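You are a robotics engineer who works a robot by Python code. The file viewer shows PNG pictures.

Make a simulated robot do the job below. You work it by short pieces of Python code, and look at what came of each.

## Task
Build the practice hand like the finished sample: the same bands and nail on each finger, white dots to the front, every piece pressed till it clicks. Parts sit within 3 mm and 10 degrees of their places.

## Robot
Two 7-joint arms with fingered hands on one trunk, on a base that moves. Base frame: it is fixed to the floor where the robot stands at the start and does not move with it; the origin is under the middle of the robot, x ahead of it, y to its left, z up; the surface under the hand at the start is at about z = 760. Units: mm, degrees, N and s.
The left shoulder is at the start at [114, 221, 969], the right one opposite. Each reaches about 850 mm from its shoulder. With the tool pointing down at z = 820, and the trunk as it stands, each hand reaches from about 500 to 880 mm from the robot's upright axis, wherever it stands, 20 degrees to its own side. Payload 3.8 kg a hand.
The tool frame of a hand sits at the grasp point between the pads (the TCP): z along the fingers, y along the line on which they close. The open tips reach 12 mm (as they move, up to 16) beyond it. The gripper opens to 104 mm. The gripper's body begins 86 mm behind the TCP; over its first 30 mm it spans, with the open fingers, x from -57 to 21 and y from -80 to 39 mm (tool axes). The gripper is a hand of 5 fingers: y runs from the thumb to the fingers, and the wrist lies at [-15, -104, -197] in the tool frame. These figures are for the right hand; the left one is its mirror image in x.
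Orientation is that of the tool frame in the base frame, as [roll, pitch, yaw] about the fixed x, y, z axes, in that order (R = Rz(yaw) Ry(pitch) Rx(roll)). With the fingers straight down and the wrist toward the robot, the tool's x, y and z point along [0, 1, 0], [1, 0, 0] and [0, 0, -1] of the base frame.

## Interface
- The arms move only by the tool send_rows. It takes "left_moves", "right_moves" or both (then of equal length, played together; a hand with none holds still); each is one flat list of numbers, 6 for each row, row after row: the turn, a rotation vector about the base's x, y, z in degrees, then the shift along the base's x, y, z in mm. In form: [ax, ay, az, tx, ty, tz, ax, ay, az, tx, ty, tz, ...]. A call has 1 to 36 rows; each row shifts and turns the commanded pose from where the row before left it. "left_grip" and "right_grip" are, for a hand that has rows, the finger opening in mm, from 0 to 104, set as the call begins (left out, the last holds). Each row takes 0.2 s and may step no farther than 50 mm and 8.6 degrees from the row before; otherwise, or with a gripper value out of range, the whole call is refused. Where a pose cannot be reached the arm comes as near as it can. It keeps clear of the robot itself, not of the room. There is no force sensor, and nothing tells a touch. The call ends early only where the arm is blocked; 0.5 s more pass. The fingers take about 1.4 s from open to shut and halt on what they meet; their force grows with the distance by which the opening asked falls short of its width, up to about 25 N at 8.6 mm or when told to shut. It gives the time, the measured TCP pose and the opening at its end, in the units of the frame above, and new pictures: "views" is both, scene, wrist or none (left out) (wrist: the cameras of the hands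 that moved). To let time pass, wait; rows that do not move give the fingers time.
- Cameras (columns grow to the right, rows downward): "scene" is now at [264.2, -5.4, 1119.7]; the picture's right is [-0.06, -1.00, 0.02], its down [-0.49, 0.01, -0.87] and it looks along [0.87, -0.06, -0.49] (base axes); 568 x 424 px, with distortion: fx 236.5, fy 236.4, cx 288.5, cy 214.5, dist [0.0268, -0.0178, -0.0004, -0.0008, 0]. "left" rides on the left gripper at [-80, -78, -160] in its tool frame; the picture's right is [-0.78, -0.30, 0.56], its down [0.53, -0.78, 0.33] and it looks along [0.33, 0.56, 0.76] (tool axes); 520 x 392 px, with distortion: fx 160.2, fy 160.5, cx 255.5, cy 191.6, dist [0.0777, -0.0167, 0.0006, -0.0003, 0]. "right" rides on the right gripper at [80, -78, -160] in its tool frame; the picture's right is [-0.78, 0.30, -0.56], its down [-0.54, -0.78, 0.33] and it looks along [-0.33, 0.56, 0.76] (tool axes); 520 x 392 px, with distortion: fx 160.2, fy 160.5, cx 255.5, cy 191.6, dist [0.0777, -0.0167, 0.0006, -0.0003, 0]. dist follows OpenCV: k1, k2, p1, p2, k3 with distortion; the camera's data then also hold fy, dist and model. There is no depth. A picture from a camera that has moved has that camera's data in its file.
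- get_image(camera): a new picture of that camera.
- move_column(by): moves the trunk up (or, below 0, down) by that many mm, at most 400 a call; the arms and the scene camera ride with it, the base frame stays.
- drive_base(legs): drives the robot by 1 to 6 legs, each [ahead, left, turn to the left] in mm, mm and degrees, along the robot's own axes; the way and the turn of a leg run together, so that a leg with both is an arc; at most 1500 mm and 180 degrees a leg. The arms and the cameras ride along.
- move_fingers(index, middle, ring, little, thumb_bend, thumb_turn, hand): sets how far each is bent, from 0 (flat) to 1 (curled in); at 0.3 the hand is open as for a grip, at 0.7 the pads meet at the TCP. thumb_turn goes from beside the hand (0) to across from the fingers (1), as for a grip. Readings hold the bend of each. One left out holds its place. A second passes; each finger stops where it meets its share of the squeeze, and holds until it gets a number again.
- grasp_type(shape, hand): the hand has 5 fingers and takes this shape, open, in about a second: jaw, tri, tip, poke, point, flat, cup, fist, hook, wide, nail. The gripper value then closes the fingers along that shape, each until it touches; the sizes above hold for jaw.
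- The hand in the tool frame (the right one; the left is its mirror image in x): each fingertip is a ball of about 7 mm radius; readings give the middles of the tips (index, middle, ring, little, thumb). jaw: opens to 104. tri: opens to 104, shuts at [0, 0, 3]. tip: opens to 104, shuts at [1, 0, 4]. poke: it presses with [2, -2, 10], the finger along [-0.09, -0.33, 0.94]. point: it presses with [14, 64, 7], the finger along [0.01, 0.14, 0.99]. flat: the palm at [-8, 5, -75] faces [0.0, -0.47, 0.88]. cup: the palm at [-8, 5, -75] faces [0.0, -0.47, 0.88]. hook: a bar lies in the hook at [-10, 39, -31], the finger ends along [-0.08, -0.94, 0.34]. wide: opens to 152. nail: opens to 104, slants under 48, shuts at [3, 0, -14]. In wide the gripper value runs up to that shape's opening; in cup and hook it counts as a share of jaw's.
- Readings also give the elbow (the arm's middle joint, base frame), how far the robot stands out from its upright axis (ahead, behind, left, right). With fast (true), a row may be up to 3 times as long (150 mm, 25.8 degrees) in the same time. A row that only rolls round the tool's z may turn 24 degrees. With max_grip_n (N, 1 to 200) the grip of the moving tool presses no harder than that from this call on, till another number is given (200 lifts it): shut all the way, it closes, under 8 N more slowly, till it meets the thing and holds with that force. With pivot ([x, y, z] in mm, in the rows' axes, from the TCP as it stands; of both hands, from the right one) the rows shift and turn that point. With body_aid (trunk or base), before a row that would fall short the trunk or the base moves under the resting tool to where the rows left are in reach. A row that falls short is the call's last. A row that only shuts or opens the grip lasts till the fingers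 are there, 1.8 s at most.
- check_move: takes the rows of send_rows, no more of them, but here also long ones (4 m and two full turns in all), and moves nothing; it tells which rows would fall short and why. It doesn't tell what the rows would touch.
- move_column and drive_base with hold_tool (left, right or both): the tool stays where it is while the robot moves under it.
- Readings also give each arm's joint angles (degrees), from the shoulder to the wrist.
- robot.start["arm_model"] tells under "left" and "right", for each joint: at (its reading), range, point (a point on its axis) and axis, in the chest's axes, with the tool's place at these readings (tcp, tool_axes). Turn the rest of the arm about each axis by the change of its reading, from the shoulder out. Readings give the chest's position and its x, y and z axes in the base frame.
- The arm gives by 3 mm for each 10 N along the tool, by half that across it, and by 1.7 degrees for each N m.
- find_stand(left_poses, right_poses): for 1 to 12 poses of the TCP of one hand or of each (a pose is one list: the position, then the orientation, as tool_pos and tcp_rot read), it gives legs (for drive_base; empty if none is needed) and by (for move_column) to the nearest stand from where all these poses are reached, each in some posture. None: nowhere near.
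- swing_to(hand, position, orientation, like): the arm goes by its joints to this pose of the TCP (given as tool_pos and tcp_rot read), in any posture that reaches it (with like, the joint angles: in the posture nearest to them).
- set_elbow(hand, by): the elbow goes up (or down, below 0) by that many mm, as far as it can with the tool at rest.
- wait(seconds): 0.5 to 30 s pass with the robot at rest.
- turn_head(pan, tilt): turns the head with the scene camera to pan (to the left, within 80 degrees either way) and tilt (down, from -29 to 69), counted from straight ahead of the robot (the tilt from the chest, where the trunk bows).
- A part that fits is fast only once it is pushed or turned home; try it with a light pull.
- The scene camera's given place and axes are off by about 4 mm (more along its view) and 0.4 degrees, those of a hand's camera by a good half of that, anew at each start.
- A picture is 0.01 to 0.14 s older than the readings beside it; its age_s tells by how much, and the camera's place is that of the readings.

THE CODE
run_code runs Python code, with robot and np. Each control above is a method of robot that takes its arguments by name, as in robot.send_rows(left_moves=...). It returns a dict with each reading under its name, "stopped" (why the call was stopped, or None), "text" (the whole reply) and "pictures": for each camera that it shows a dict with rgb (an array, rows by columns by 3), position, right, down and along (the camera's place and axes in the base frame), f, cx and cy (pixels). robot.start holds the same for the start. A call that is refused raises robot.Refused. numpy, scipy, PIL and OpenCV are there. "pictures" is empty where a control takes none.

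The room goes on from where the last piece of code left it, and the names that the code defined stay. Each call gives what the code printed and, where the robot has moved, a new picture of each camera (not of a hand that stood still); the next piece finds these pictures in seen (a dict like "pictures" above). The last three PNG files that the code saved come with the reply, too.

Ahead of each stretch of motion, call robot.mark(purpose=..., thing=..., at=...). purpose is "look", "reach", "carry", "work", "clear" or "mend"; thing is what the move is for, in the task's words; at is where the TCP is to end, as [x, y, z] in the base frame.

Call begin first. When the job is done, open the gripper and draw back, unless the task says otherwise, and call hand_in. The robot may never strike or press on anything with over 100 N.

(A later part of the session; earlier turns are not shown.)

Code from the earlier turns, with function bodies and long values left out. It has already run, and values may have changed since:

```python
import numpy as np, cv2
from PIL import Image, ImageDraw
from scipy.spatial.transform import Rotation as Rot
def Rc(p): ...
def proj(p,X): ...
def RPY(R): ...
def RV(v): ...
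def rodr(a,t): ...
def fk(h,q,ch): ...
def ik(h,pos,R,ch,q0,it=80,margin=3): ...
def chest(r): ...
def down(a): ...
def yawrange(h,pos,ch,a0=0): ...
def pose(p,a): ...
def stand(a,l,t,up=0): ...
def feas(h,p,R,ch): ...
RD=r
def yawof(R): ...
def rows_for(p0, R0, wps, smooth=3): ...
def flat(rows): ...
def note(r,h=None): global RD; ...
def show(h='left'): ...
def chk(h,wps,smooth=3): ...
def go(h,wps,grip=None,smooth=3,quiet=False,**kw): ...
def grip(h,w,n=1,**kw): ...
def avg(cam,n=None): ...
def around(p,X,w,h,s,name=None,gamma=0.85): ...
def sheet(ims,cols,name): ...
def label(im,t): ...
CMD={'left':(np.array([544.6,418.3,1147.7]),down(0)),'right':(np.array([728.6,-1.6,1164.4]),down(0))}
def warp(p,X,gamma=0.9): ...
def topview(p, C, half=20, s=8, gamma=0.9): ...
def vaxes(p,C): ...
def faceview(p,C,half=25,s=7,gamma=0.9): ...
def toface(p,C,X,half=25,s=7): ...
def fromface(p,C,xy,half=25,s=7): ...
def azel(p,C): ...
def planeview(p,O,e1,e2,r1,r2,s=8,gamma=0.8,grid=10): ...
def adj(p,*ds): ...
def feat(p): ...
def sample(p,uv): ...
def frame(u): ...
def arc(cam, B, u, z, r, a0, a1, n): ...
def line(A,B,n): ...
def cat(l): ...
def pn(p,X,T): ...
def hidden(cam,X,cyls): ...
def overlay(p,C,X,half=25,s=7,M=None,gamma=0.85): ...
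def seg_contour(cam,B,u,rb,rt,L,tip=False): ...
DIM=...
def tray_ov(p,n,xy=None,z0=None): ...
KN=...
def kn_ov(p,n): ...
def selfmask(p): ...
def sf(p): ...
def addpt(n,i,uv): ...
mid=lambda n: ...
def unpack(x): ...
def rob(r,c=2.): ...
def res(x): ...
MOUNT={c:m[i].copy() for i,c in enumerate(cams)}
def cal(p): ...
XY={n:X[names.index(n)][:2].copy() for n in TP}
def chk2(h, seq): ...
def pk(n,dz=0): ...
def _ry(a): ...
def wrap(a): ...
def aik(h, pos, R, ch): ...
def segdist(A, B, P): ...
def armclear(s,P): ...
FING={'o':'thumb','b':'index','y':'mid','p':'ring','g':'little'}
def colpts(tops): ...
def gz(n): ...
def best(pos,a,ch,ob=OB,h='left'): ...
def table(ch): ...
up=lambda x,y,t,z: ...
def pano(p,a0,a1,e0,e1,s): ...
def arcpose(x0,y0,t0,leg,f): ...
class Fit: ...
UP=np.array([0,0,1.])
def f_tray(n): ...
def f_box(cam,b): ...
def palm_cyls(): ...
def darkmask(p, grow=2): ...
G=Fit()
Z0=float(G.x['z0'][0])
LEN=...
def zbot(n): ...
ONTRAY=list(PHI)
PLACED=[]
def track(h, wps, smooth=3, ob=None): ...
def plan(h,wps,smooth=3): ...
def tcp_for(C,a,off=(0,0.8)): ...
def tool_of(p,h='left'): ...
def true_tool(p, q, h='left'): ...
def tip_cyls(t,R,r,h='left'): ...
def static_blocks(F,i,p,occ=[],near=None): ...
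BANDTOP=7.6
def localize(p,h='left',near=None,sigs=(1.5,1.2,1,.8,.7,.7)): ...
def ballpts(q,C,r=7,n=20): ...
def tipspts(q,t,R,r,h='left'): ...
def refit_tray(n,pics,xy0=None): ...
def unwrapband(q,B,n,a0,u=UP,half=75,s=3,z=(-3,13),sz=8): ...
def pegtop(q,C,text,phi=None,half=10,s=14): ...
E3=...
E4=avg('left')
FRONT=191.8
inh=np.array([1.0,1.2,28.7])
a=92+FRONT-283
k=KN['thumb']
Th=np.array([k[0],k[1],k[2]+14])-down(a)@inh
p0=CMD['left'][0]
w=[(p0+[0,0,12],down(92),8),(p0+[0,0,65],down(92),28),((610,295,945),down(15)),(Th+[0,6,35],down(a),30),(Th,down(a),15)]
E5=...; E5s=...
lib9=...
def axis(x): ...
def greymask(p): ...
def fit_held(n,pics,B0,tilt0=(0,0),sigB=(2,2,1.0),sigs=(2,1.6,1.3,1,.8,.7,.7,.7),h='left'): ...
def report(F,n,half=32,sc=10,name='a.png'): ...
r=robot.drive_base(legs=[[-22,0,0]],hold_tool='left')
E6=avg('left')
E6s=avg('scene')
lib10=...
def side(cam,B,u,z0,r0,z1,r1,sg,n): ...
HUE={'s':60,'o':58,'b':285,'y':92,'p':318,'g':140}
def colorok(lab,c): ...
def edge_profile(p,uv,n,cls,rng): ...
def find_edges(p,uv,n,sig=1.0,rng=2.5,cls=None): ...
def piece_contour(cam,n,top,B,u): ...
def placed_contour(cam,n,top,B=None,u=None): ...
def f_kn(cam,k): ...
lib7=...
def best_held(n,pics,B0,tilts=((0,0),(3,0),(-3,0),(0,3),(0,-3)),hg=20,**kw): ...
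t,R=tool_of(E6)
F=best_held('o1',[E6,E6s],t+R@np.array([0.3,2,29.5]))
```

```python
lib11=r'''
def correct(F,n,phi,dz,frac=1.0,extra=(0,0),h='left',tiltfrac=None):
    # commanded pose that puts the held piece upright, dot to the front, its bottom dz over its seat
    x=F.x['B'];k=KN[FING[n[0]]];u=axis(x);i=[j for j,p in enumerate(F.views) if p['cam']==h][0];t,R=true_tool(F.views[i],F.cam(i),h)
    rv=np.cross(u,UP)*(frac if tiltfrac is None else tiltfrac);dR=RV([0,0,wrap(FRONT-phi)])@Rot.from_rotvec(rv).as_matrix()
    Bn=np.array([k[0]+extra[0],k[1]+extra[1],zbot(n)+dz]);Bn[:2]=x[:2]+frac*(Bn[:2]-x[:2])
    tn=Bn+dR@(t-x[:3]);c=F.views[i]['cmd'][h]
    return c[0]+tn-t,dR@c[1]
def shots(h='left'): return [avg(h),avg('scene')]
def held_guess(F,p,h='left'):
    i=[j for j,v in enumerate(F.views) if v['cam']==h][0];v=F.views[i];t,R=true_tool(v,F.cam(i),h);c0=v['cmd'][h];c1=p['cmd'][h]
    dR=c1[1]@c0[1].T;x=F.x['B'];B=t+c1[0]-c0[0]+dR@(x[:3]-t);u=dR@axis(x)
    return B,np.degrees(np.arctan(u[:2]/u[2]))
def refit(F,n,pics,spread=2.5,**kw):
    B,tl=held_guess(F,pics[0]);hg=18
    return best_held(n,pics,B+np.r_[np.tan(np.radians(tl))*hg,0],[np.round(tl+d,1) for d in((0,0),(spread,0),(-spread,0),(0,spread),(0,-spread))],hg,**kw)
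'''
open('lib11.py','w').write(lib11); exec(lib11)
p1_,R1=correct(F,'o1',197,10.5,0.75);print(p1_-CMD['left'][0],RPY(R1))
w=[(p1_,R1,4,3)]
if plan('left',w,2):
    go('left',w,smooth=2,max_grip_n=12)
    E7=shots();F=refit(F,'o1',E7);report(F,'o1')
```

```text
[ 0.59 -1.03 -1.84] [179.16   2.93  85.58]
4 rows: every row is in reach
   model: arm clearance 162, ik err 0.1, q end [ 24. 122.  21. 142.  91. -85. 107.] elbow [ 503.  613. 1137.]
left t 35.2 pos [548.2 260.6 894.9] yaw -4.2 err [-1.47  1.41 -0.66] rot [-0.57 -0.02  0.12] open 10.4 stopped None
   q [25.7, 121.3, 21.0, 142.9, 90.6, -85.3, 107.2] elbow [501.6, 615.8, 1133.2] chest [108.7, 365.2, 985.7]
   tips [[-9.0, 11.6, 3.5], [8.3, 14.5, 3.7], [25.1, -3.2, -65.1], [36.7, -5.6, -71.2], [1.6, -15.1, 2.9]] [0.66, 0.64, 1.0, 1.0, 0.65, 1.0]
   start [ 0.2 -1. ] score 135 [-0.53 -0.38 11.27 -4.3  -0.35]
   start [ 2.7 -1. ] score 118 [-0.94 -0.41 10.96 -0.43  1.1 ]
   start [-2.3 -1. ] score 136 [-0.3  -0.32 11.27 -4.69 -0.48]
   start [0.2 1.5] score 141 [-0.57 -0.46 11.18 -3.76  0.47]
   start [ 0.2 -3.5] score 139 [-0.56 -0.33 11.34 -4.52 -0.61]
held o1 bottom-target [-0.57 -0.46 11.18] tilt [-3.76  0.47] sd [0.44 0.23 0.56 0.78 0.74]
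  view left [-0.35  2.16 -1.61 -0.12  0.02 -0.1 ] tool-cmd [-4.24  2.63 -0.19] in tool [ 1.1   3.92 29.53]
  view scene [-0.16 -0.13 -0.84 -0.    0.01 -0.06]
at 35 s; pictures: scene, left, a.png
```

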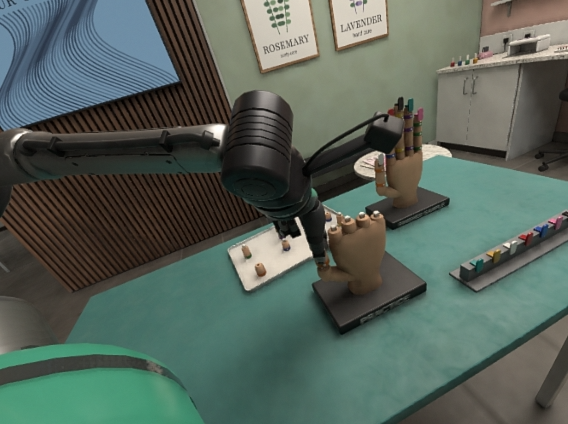

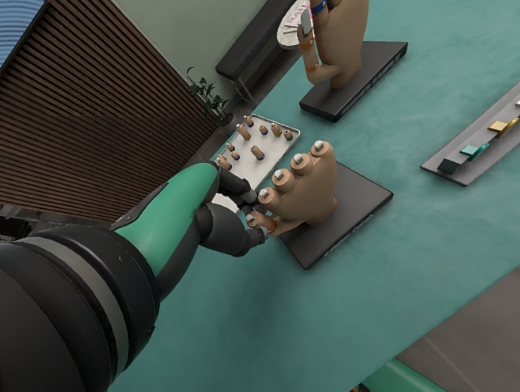

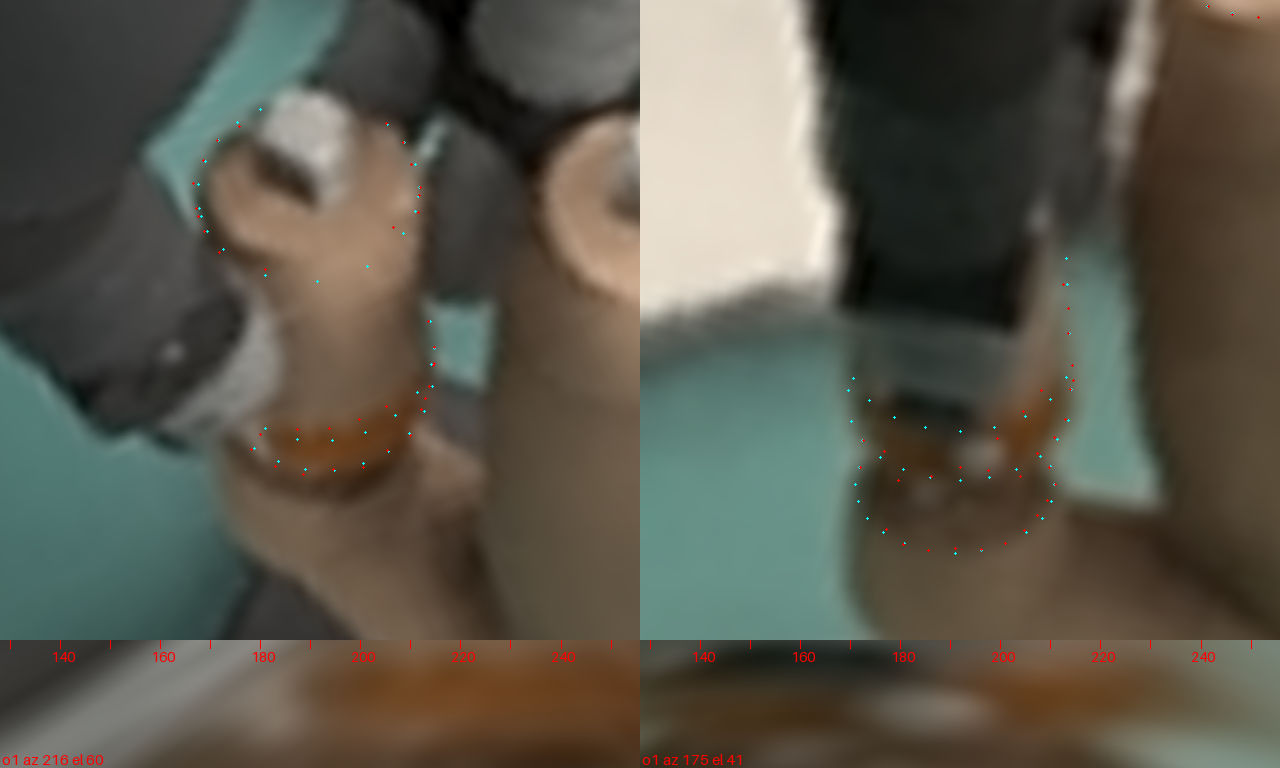

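```python
pa,Ra=correct(F,'o1',186.5,9.5,1.0,tiltfrac=0.8);pb,_=correct(F,'o1',186.5,3,1.0,tiltfrac=0.8);print(pa-CMD['left'][0],RPY(Ra))
print(plan('left',[(pa,Ra,3,3),(pb-[0,0,9],Ra,2.5)],2))
w=[(pa,Ra,3,3),(pb,Ra,2.2)]
if plan('left',w,2):
    go('left',w,smooth=2)
    E8=shots();F8=refit(F,'o1',E8,sigB=(2,2,3));report(F8,'o1')
```

```text
[ 2.06  0.01 -1.49] [-177.8     2.78   91.03]
10 rows: every row is in reach
   model: arm clearance 146, ik err 0.1, q end [ 21. 124.  21. 140.  92. -84. 112.] elbow [ 507.  601. 1142.]
True
6 rows: every row is in reach
   model: arm clearance 153, ik err 0.2, q end [ 21. 124.  22. 140.  93. -85. 110.] elbow [ 505.  603. 1143.]
left t 36.9 pos [550.3 261.2 890.2] yaw 1.0 err [-1.42  2.    2.63] rot [-0.51 -0.11  0.08] open 12.2 stopped None
   q [22.9, 123.1, 21.8, 140.3, 93.7, -85.8, 110.5] elbow [507.1, 607.3, 1139.0] chest [107.8, 365.4, 985.9]
   tips [[-9.0, 11.6, 3.5], [8.9, 13.6, 2.7], [25.1, -3.2, -65.1], [36.7, -5.6, -71.2], [0.2, -15.2, 2.4]] [0.67, 0.66, 1.0, 1.0, 0.65, 1.0]
   start [-0.8  0. ] score 113 [-0.11  0.35  1.75 -2.58 -1.41]
   start [1.7 0. ] score 115 [-0.19  0.35  1.69 -2.18 -1.4 ]
   start [-3.3  0. ] score 117 [-0.01  0.35  1.74 -2.95 -1.53]
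   start [-0.8  2.5] score 118 [-0.06  0.31  1.65 -2.63 -1.3 ]
   start [-0.8 -2.5] score 114 [-0.12  0.4   1.79 -2.62 -1.74]
held o1 bottom-target [-0.06  0.31  1.65] tilt [-2.63 -1.3 ] sd [0.44 0.27 0.57 1.3  0.88]
  view left [ 0.83  1.48 -0.98 -0.06 -0.05 -0.08] tool-cmd [-3.5   1.97  2.54] in tool [ 2.26  3.22 33.59]
  view scene [-0.24 -0.12 -0.97  0.    0.01 -0.05]
at 37 s; pictures: scene, left, a.png
```

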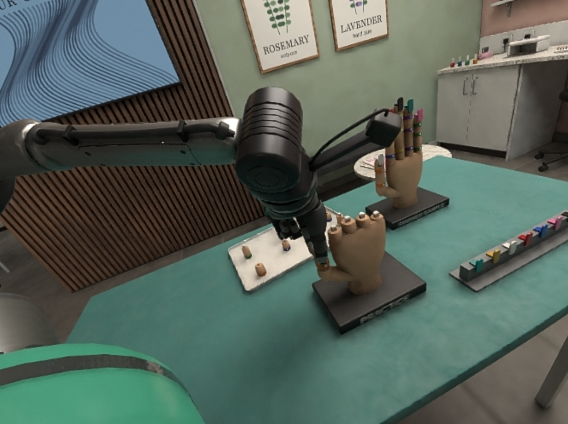

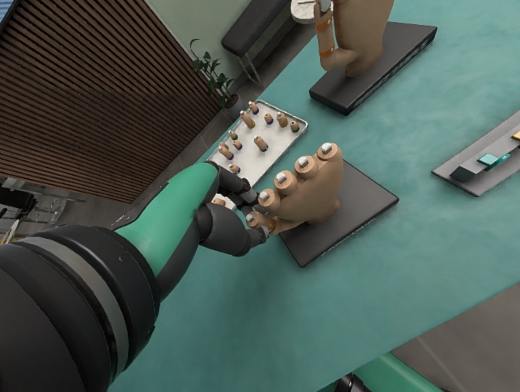

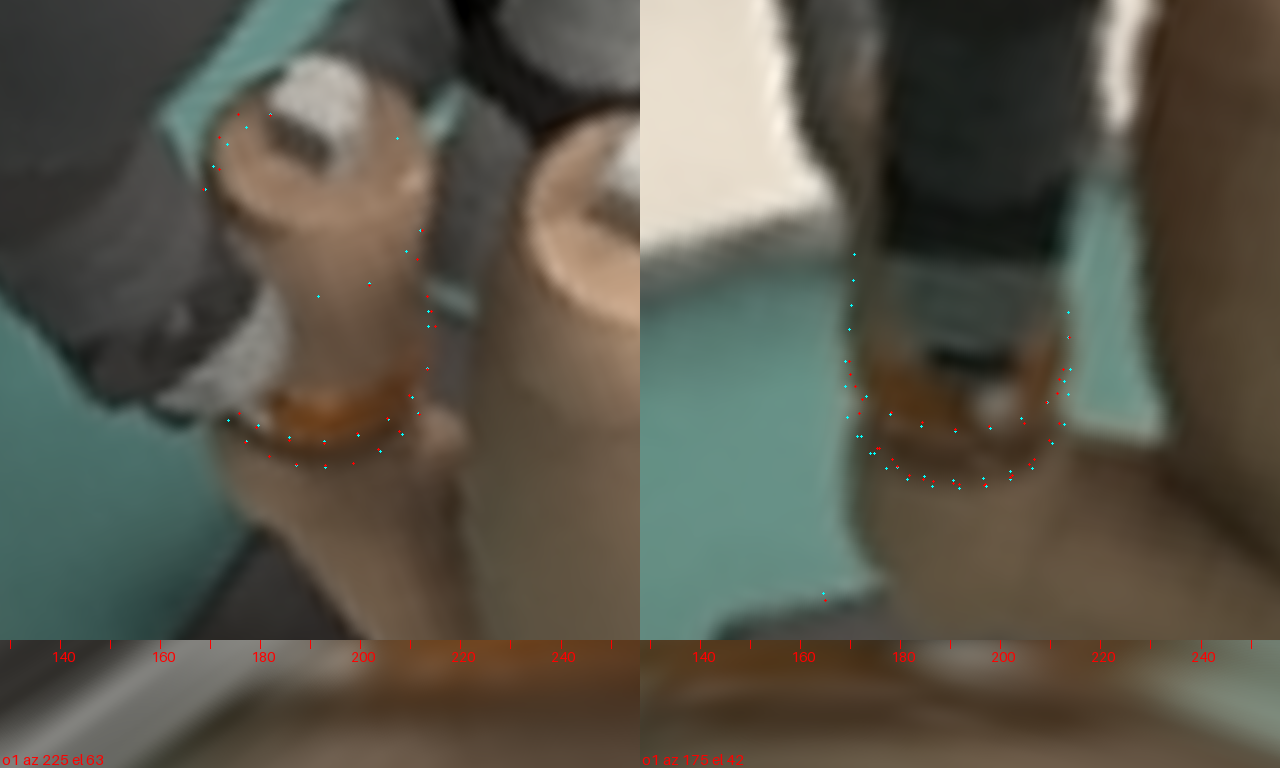

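```python
lib10=lib10.replace("return np.clip((ch-3)/5,0,1)*","return (np.clip((ch-17)/6,0,1) if c in 'oy' else np.clip((ch-3)/5,0,1))*");open('lib10.py','w').write(lib10);exec(lib10)
B_,tl=held_guess(F,E8[0])
F8=best_held('o1',E8,B_+[0,0,4.5],sigB=(2,2,1.5));report(F8,'o1')
print(sample(E8[1],proj(F8.cam(1),F8.x['B'][:3]+np.array([[-10.5,4,4],[-10.5,4,-3],[-10,-3,4]]))))
# the bare pegs, from the close hand camera
q=F8.cam(0)
sheet([planeview(q,np.array(KN[f][:3]),vaxes(q,KN[f][:3])[1],vaxes(q,KN[f][:3])[2],(-14,14),(-12,16),12,0.9,5) for f in ['index','mid','ring','little']]+[planeview(c,np.array(KN[f][:3]),vaxes(c,KN[f][:3])[1],vaxes(c,KN[f][:3])[2],(-14,14),(-12,16),12,0.9,5) for c in (G.cam(8),G.cam(3)) for f in ['index','mid','ring','little']],4,'b.png')
print([azel(c,KN['ring'][:3]) for c in (q,G.cam(8),G.cam(3))])
```

```text
start (0, 0) score 75 [-0.38  0.8   7.6  -1.6  -3.38]
   start (3, 0) score 83 [-0.58  0.82  7.57 -0.95 -3.08]
   start (-3, 0) score 72 [-0.22  0.53  8.4  -4.48 -4.54]
   start (0, 3) score 55 [ 0.19 -0.09  7.74 -3.83 -2.63]
   start (0, -3) score 73 [-0.58  0.69  8.47 -3.86 -4.77]
held o1 bottom-target [-0.58  0.82  7.57] tilt [-0.95 -3.08] sd [0.6  0.36 0.78 0.92 0.82]
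  view left [ 0.83  1.47 -1.   -0.06 -0.05 -0.08] tool-cmd [-3.51  1.96  2.56] in tool [ 2.45  2.51 27.69]
  view scene [-0.25 -0.09 -0.98  0.01  0.01 -0.05] 
[[16.72  8.6  18.83]
 [15.22  4.59 11.26]
 [35.92  0.28  7.36]]
[(np.float64(176.74171009780846), np.float64(57.56035543371275)), (np.float64(163.77580462425738), np.float64(34.06461458747195)), (np.float64(212.48858835366906), np.float64(39.702384768631006))]
at 37 s; pictures: a.png, b.png
```

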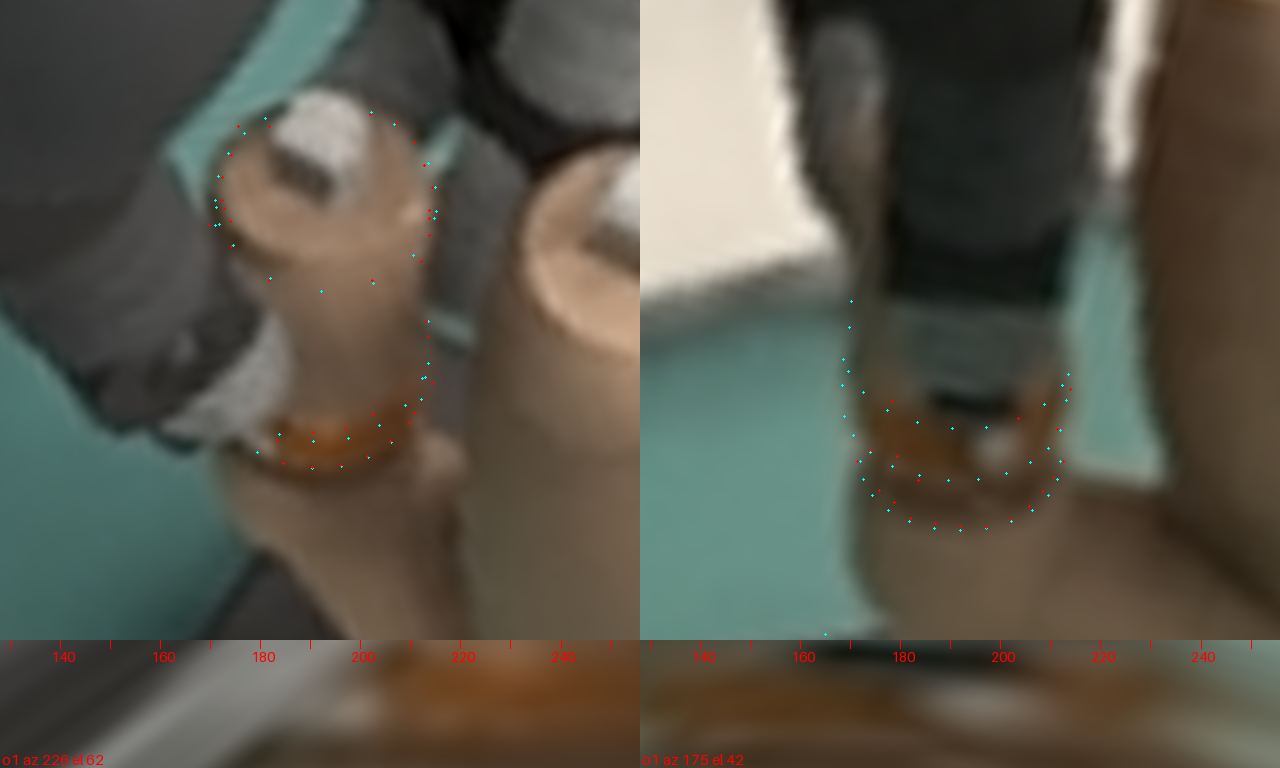

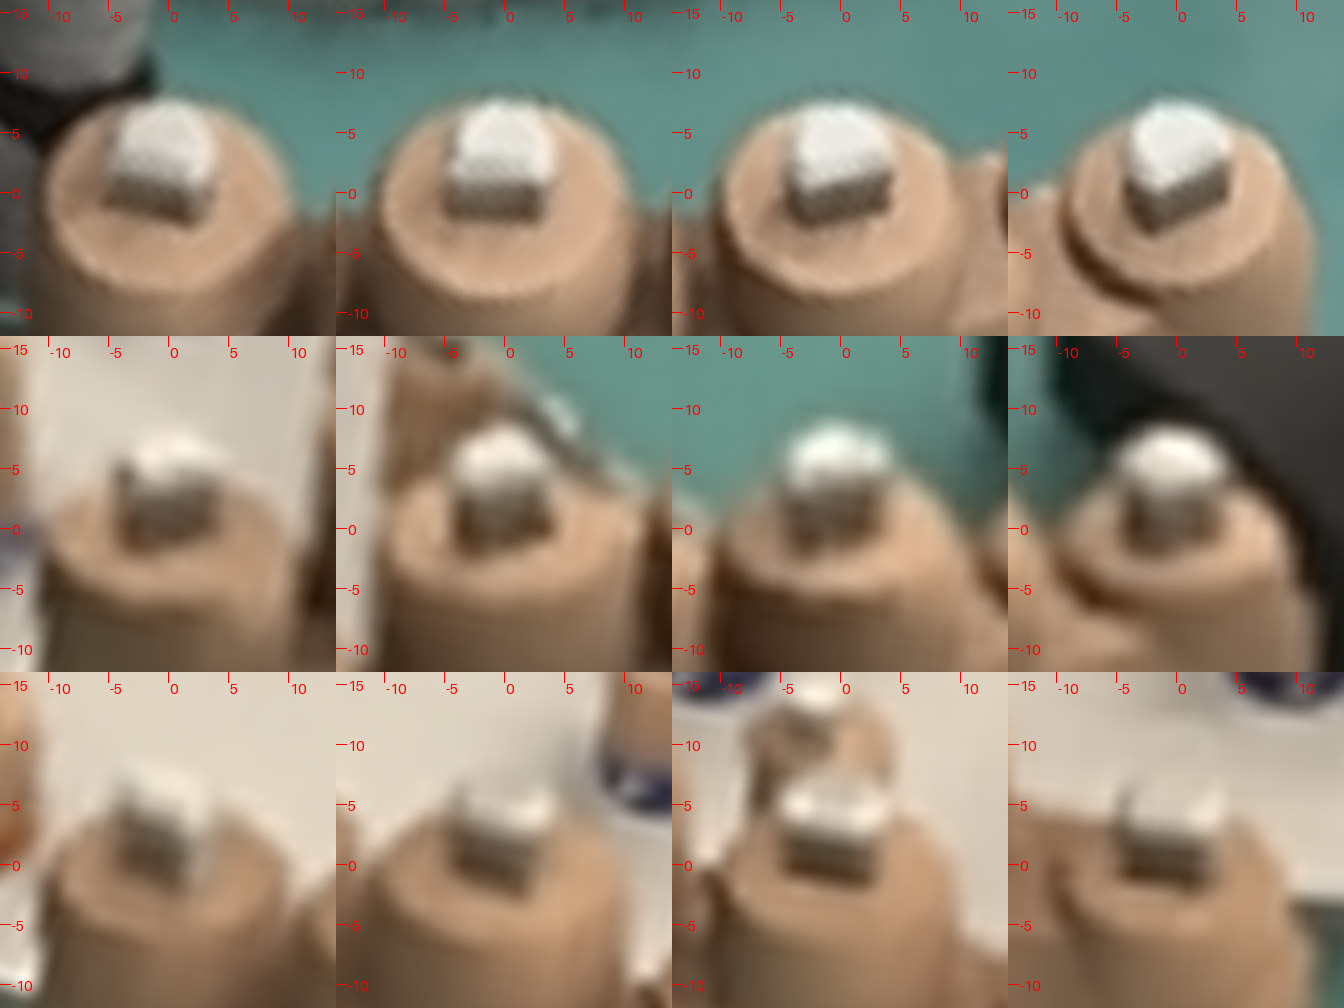

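```python
def about(c,piv,rv,shift=(0,0,0)):
    dR=RV(rv);return (piv+dR@(c[0]-piv)+np.array(shift,float),dR@c[1])
def pivot_cmd(F,h='left'):
    i=[j for j,v in enumerate(F.views) if v['cam']==h][0];t,R=true_tool(F.views[i],F.cam(i),h);return CMD[h][0]+F.x['B'][:3]-t
piv=pivot_cmd(F8)
c1=about(CMD['left'],piv,(0,0,-5),(0.5,0,1.6))
w=[(*c1,2,2)]
robot.mark(purpose="work",thing="orange base segment onto the thumb's peg",at=list(map(float,c1[0])))
if plan('left',w,2):
    go('left',w,smooth=2)
    E9=shots();F9=refit(F8,'o1',E9,sigB=(2,2,2));report(F9,'o1')
```

```text
4 rows: every row is in reach
   model: arm clearance 153, ik err 0.1, q end [ 24. 121.  20. 140.  91. -84. 105.] elbow [ 507.  614. 1131.]
left t 38.0 pos [550.5 260.9 890.2] yaw -3.8 err [-1.65  1.57  1.03] rot [-0.62  0.04  0.27] open 12.2 stopped None
   q [25.1, 120.0, 20.2, 141.1, 91.9, -85.0, 105.4] elbow [507.2, 614.1, 1125.0] chest [108.1, 365.3, 985.7]
   tips [[-9.0, 11.6, 3.5], [8.9, 13.6, 2.7], [25.1, -3.2, -65.1], [36.7, -5.6, -71.2], [-1.6, -14.8, 2.6]] [0.67, 0.66, 1.0, 1.0, 0.65, 1.0]
   start [-1.2 -3. ] score 91 [-1.55  0.24  9.15  1.79 -1.47]
   start [ 1.3 -3. ] score 97 [-2.    0.27  9.39  2.59 -1.61]
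   start [-3.7 -3. ] score 101 [-1.04  0.02  9.45 -2.08 -3.1 ]
   start [-1.2 -0.5] score 89 [-1.46  0.18  9.07  1.9  -1.17]
   start [-1.2 -5.5] score 95 [-1.63  0.3   9.61 -0.23 -2.96]
held o1 bottom-target [-1.04  0.02  9.45] tilt [-2.08 -3.1 ] sd [0.74 0.39 0.75 0.98 0.96]
  view left [ 0.03  0.87 -1.05 -0.09 -0.19 -0.24] tool-cmd [-2.95  2.34  1.77] in tool [ 1.15  1.03 26.75]
  view scene [-0.01 -0.2  -0.88 -0.01 -0.   -0.06]
at 38 s; pictures: scene, left, a.png
```

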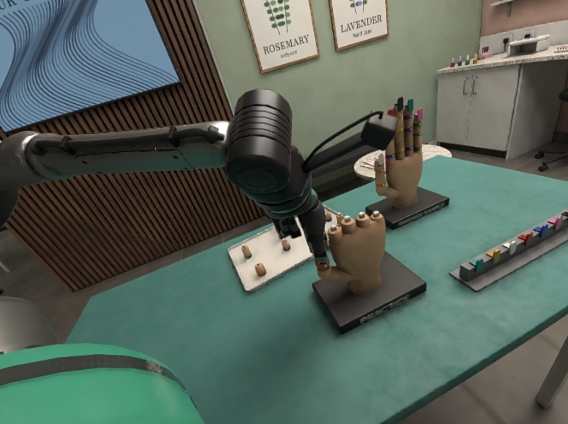

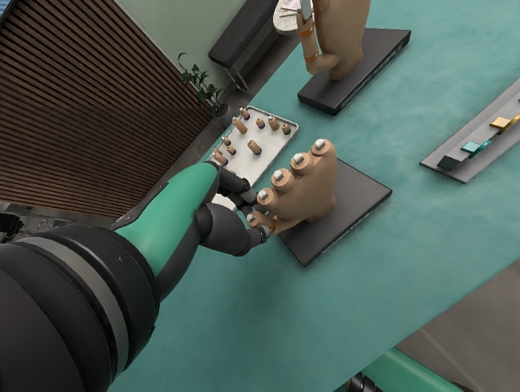

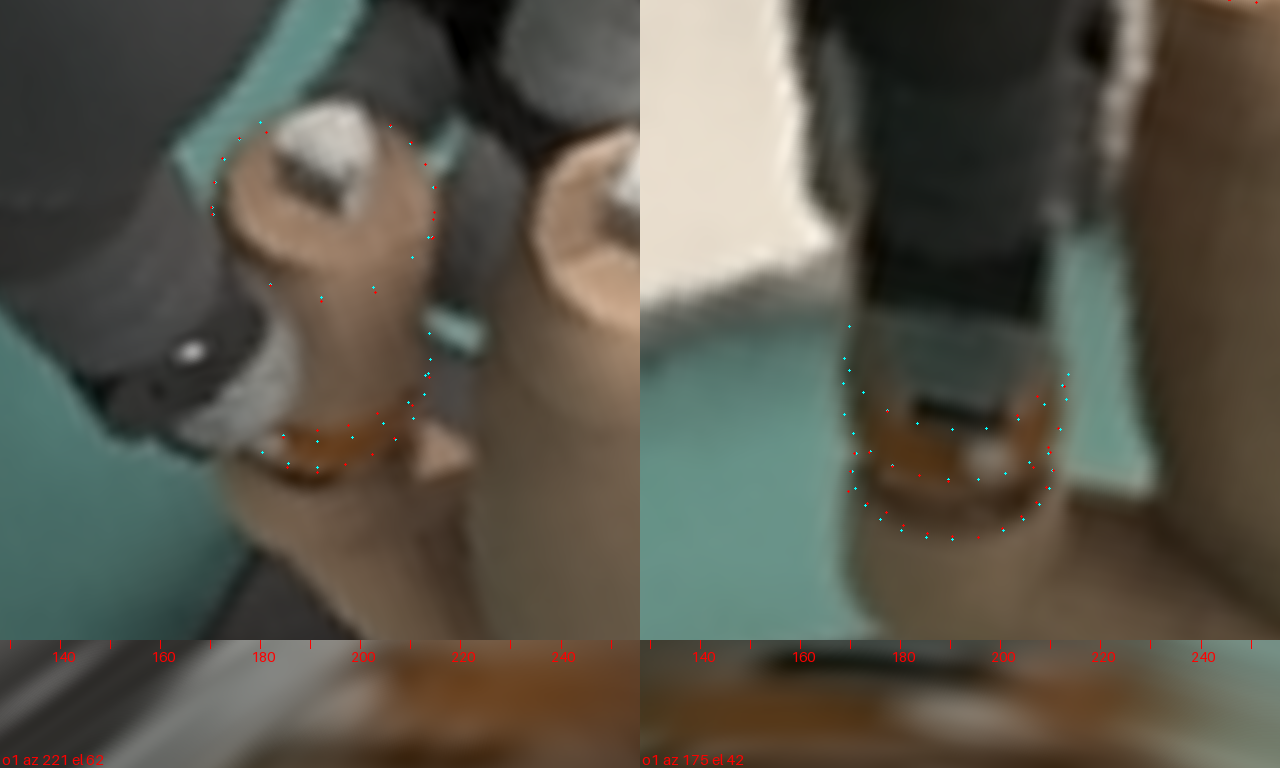

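```python
c1=(CMD['left'][0]+[-2.2,-0.2,0],CMD['left'][1])
go('left',[(*c1,0.8)],smooth=1)
E10=shots();F10=refit(F9,'o1',E10,sigB=(2,2,2));report(F10,'o1')
C_=np.array(KN['thumb'][:3])+[0,0,16]
sheet([faceview(Fx.cam(i),C_,26,7,0.75) for i in (0,1) for Fx in (F,F8,F9,F10)],4,'b.png')
```

```text
left t 38.9 pos [549.2 259.6 891. ] yaw -3.8 err [-0.75  0.47  1.83] rot [-0.52 -0.06  0.28] open 12.3 stopped None
   q [24.9, 120.4, 20.6, 141.3, 92.0, -85.0, 105.7] elbow [508.4, 616.2, 1130.2] chest [108.6, 365.4, 985.8]
   tips [[-9.4, 12.0, 4.1], [9.2, 13.6, 3.1], [25.1, -3.2, -65.1], [36.7, -5.6, -71.2], [-0.2, -14.6, 3.1]] [0.66, 0.65, 1.0, 1.0, 0.65, 1.0]
   start [-2.1 -3.1] score 100 [-2.26  0.28  9.51 -1.7  -4.26]
   start [ 0.4 -3.1] score 100 [-2.6   0.45  9.68 -1.12 -4.5 ]
   start [-4.6 -3.1] score 80 [-1.85  0.5   8.93 -4.22 -6.13]
   start [-2.1 -0.6] score 94 [-1.94  0.15  9.11 -1.83 -3.57]
   start [-2.1 -5.6] score 90 [-2.45  0.65  9.49 -1.35 -5.01]
held o1 bottom-target [-2.26  0.28  9.51] tilt [-1.7  -4.26] sd [0.75 0.42 0.94 0.98 0.9 ]
  view left [-0.81  0.72 -0.98 -0.03 -0.01 -0.06] tool-cmd [-1.62  1.32  2.75] in tool [ 2.64  0.62 27.61]
  view scene [-0.31 -0.06 -1.13  0.02  0.01 -0.09]
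at 39 s; pictures: scene, a.png, b.png
```

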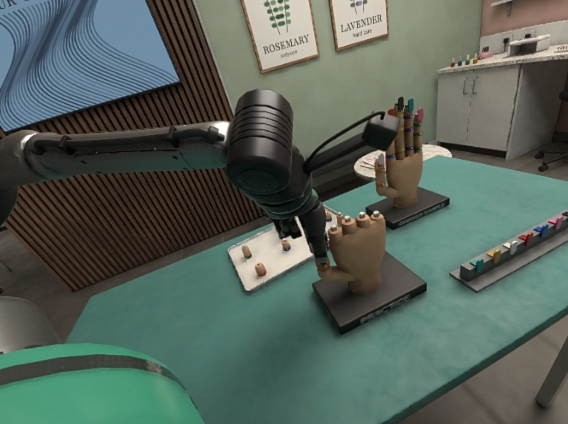

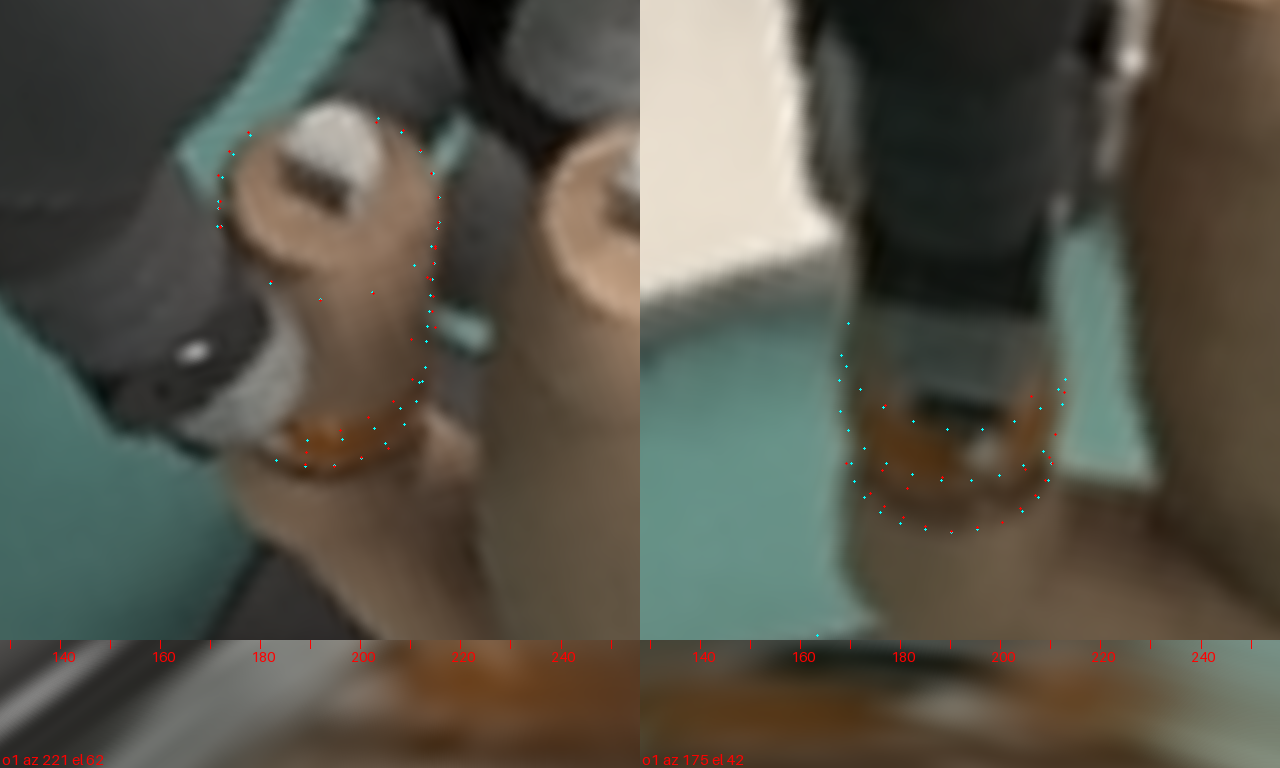

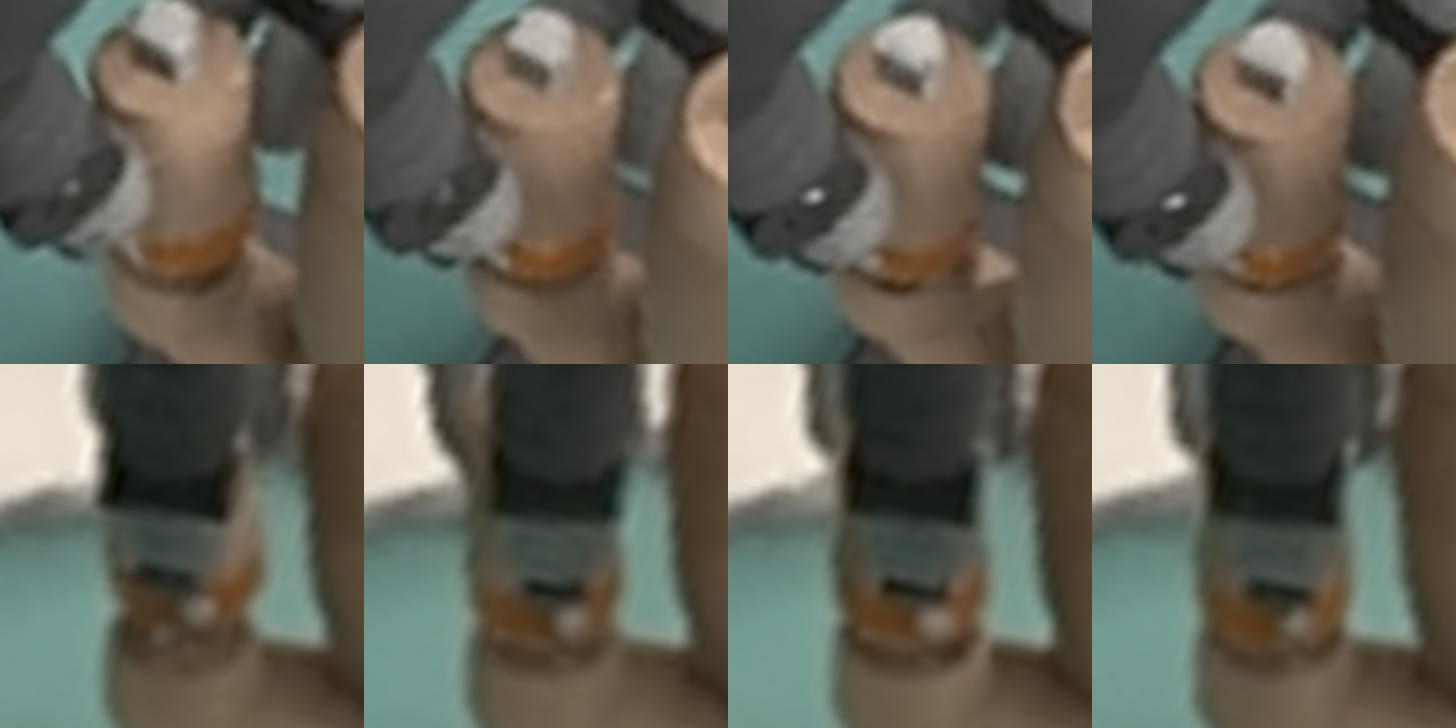

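```python
def toolcam(p):
    # the hand camera's picture with its pose in the tool frame (z flipped up, x and y as at yaw 0)
    h=p['cam'];t,R=tool_of(p,h);c=adj(p,MOUNT[h]);M_=down(0)@R.T;q=dict(c);q['position']=M_@(c['position']-t);q['right'],q['down'],q['along']=Rc(c)@M_.T;return q
def gridded(im,st=50):
    d=ImageDraw.Draw(im)
    for x in range(st,im.width,st):
        for y in range(st,im.height,st): d.line([(x-3,y),(x+3,y)],fill=(0,255,255));d.line([(x,y-3),(x,y+3)],fill=(0,255,255))
    return im
sheet([label(gridded(faceview(toolcam(p),(3,-2,-8),28,7,0.75)),nm) for nm,p in [('E3',E3),('E4',E4),('E5',E5),('E6',E6),('E7',E7[0]),('E8',E8[0]),('E9',E9[0]),('E10',E10[0])]],4,'a.png')
C_=np.array(KN['index'][:3])+[0,8,-20]
sheet([faceview(c,C_,45,8,0.6) for c in (F10.cam(0),F10.cam(1))]+[topview(c,C_+[0,0,0],45,8,0.6) for c in (G.cam(4),G.cam(5))],2,'b.png')
```

```text
at 39 s; pictures: a.png, b.png
```

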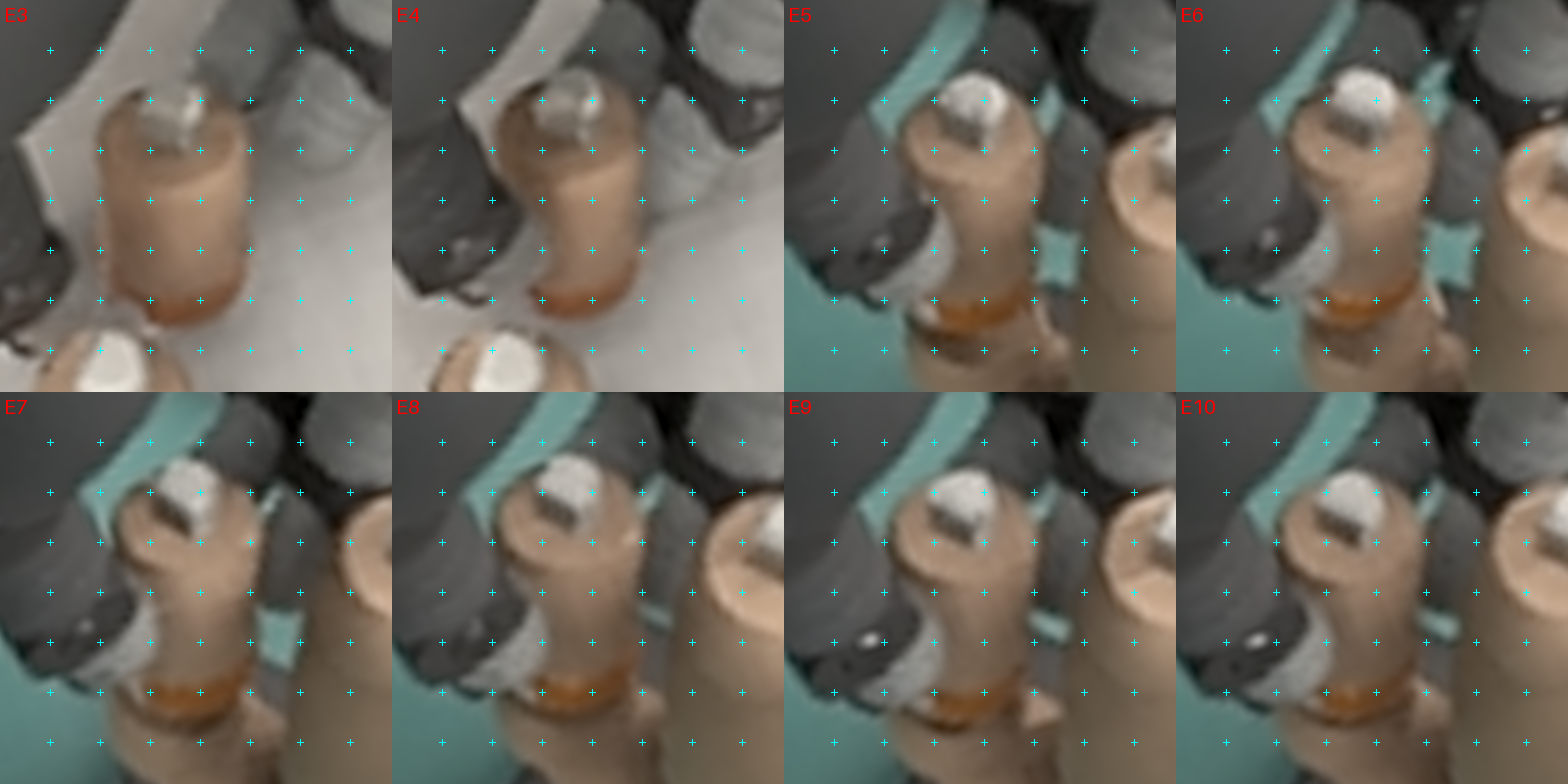

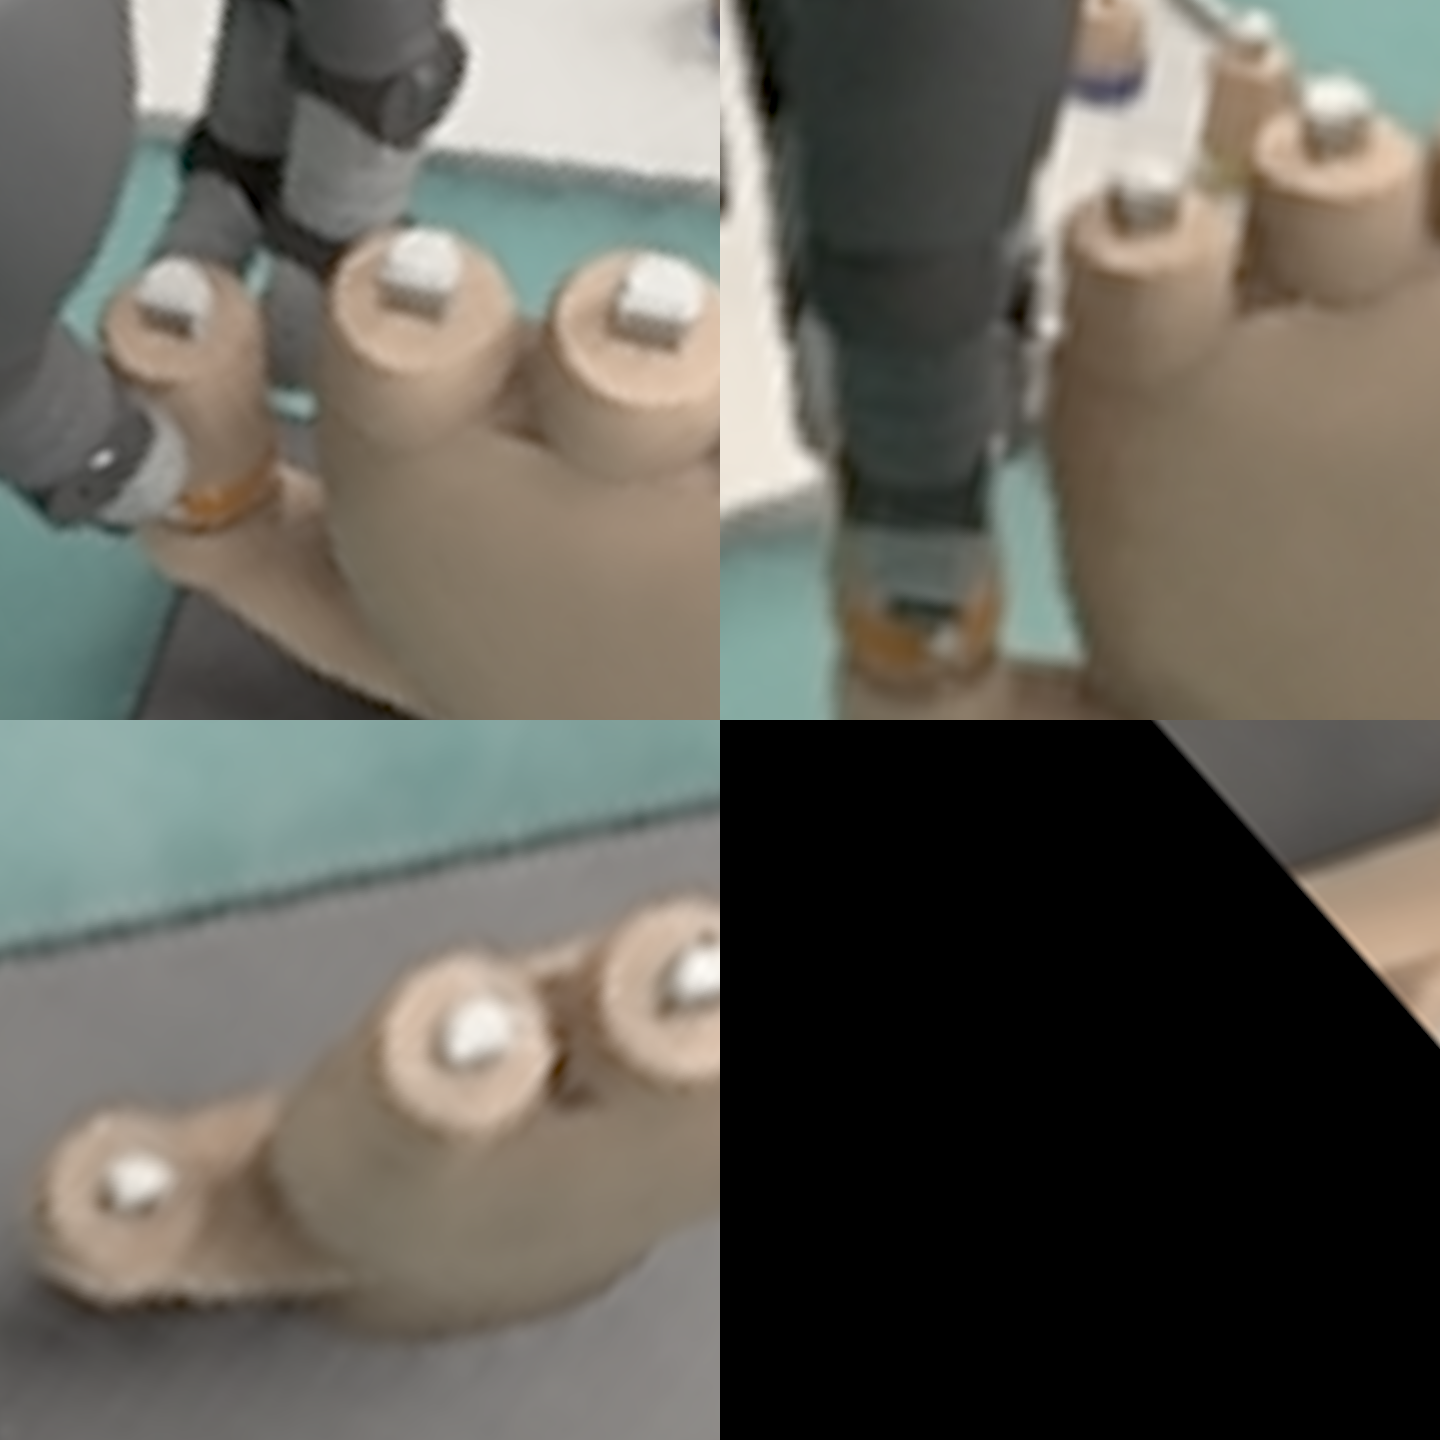

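```python
import subprocess,os,importlib
print(subprocess.run('which gcc g++ cc clang; nproc',shell=True,capture_output=True,text=True).stdout,[m_ for m_ in('numba','torch','jax','mujoco','skimage') if importlib.util.find_spec(m_)])
q=G.cam(6);C_=np.r_[XY['y1'],Z0+24]
ims=[planeview(q,C_,vaxes(q,C_)[1],vaxes(q,C_)[2],(-16,16),(-28,30),14,0.85,5)]
q3=localize(E3)[1];C_=np.r_[XY['p2'],Z0+14];ims.append(planeview(q3,C_,vaxes(q3,C_)[1],vaxes(q3,C_)[2],(-16,16),(-28,30),14,0.85,5));print(azel(q3,C_))
q=G.cam(3);C_=np.array([783,10,955.]);ims.append(planeview(q,C_,vaxes(q,C_)[1],vaxes(q,C_)[2],(-20,16),(-38,20),14,0.7,5))
sheet(ims,3,'a.png')
```

```text
1
 ['mujoco']
(np.float64(196.1780372559429), np.float64(66.54430976268895))
at 39 s; pictures: a.png
```

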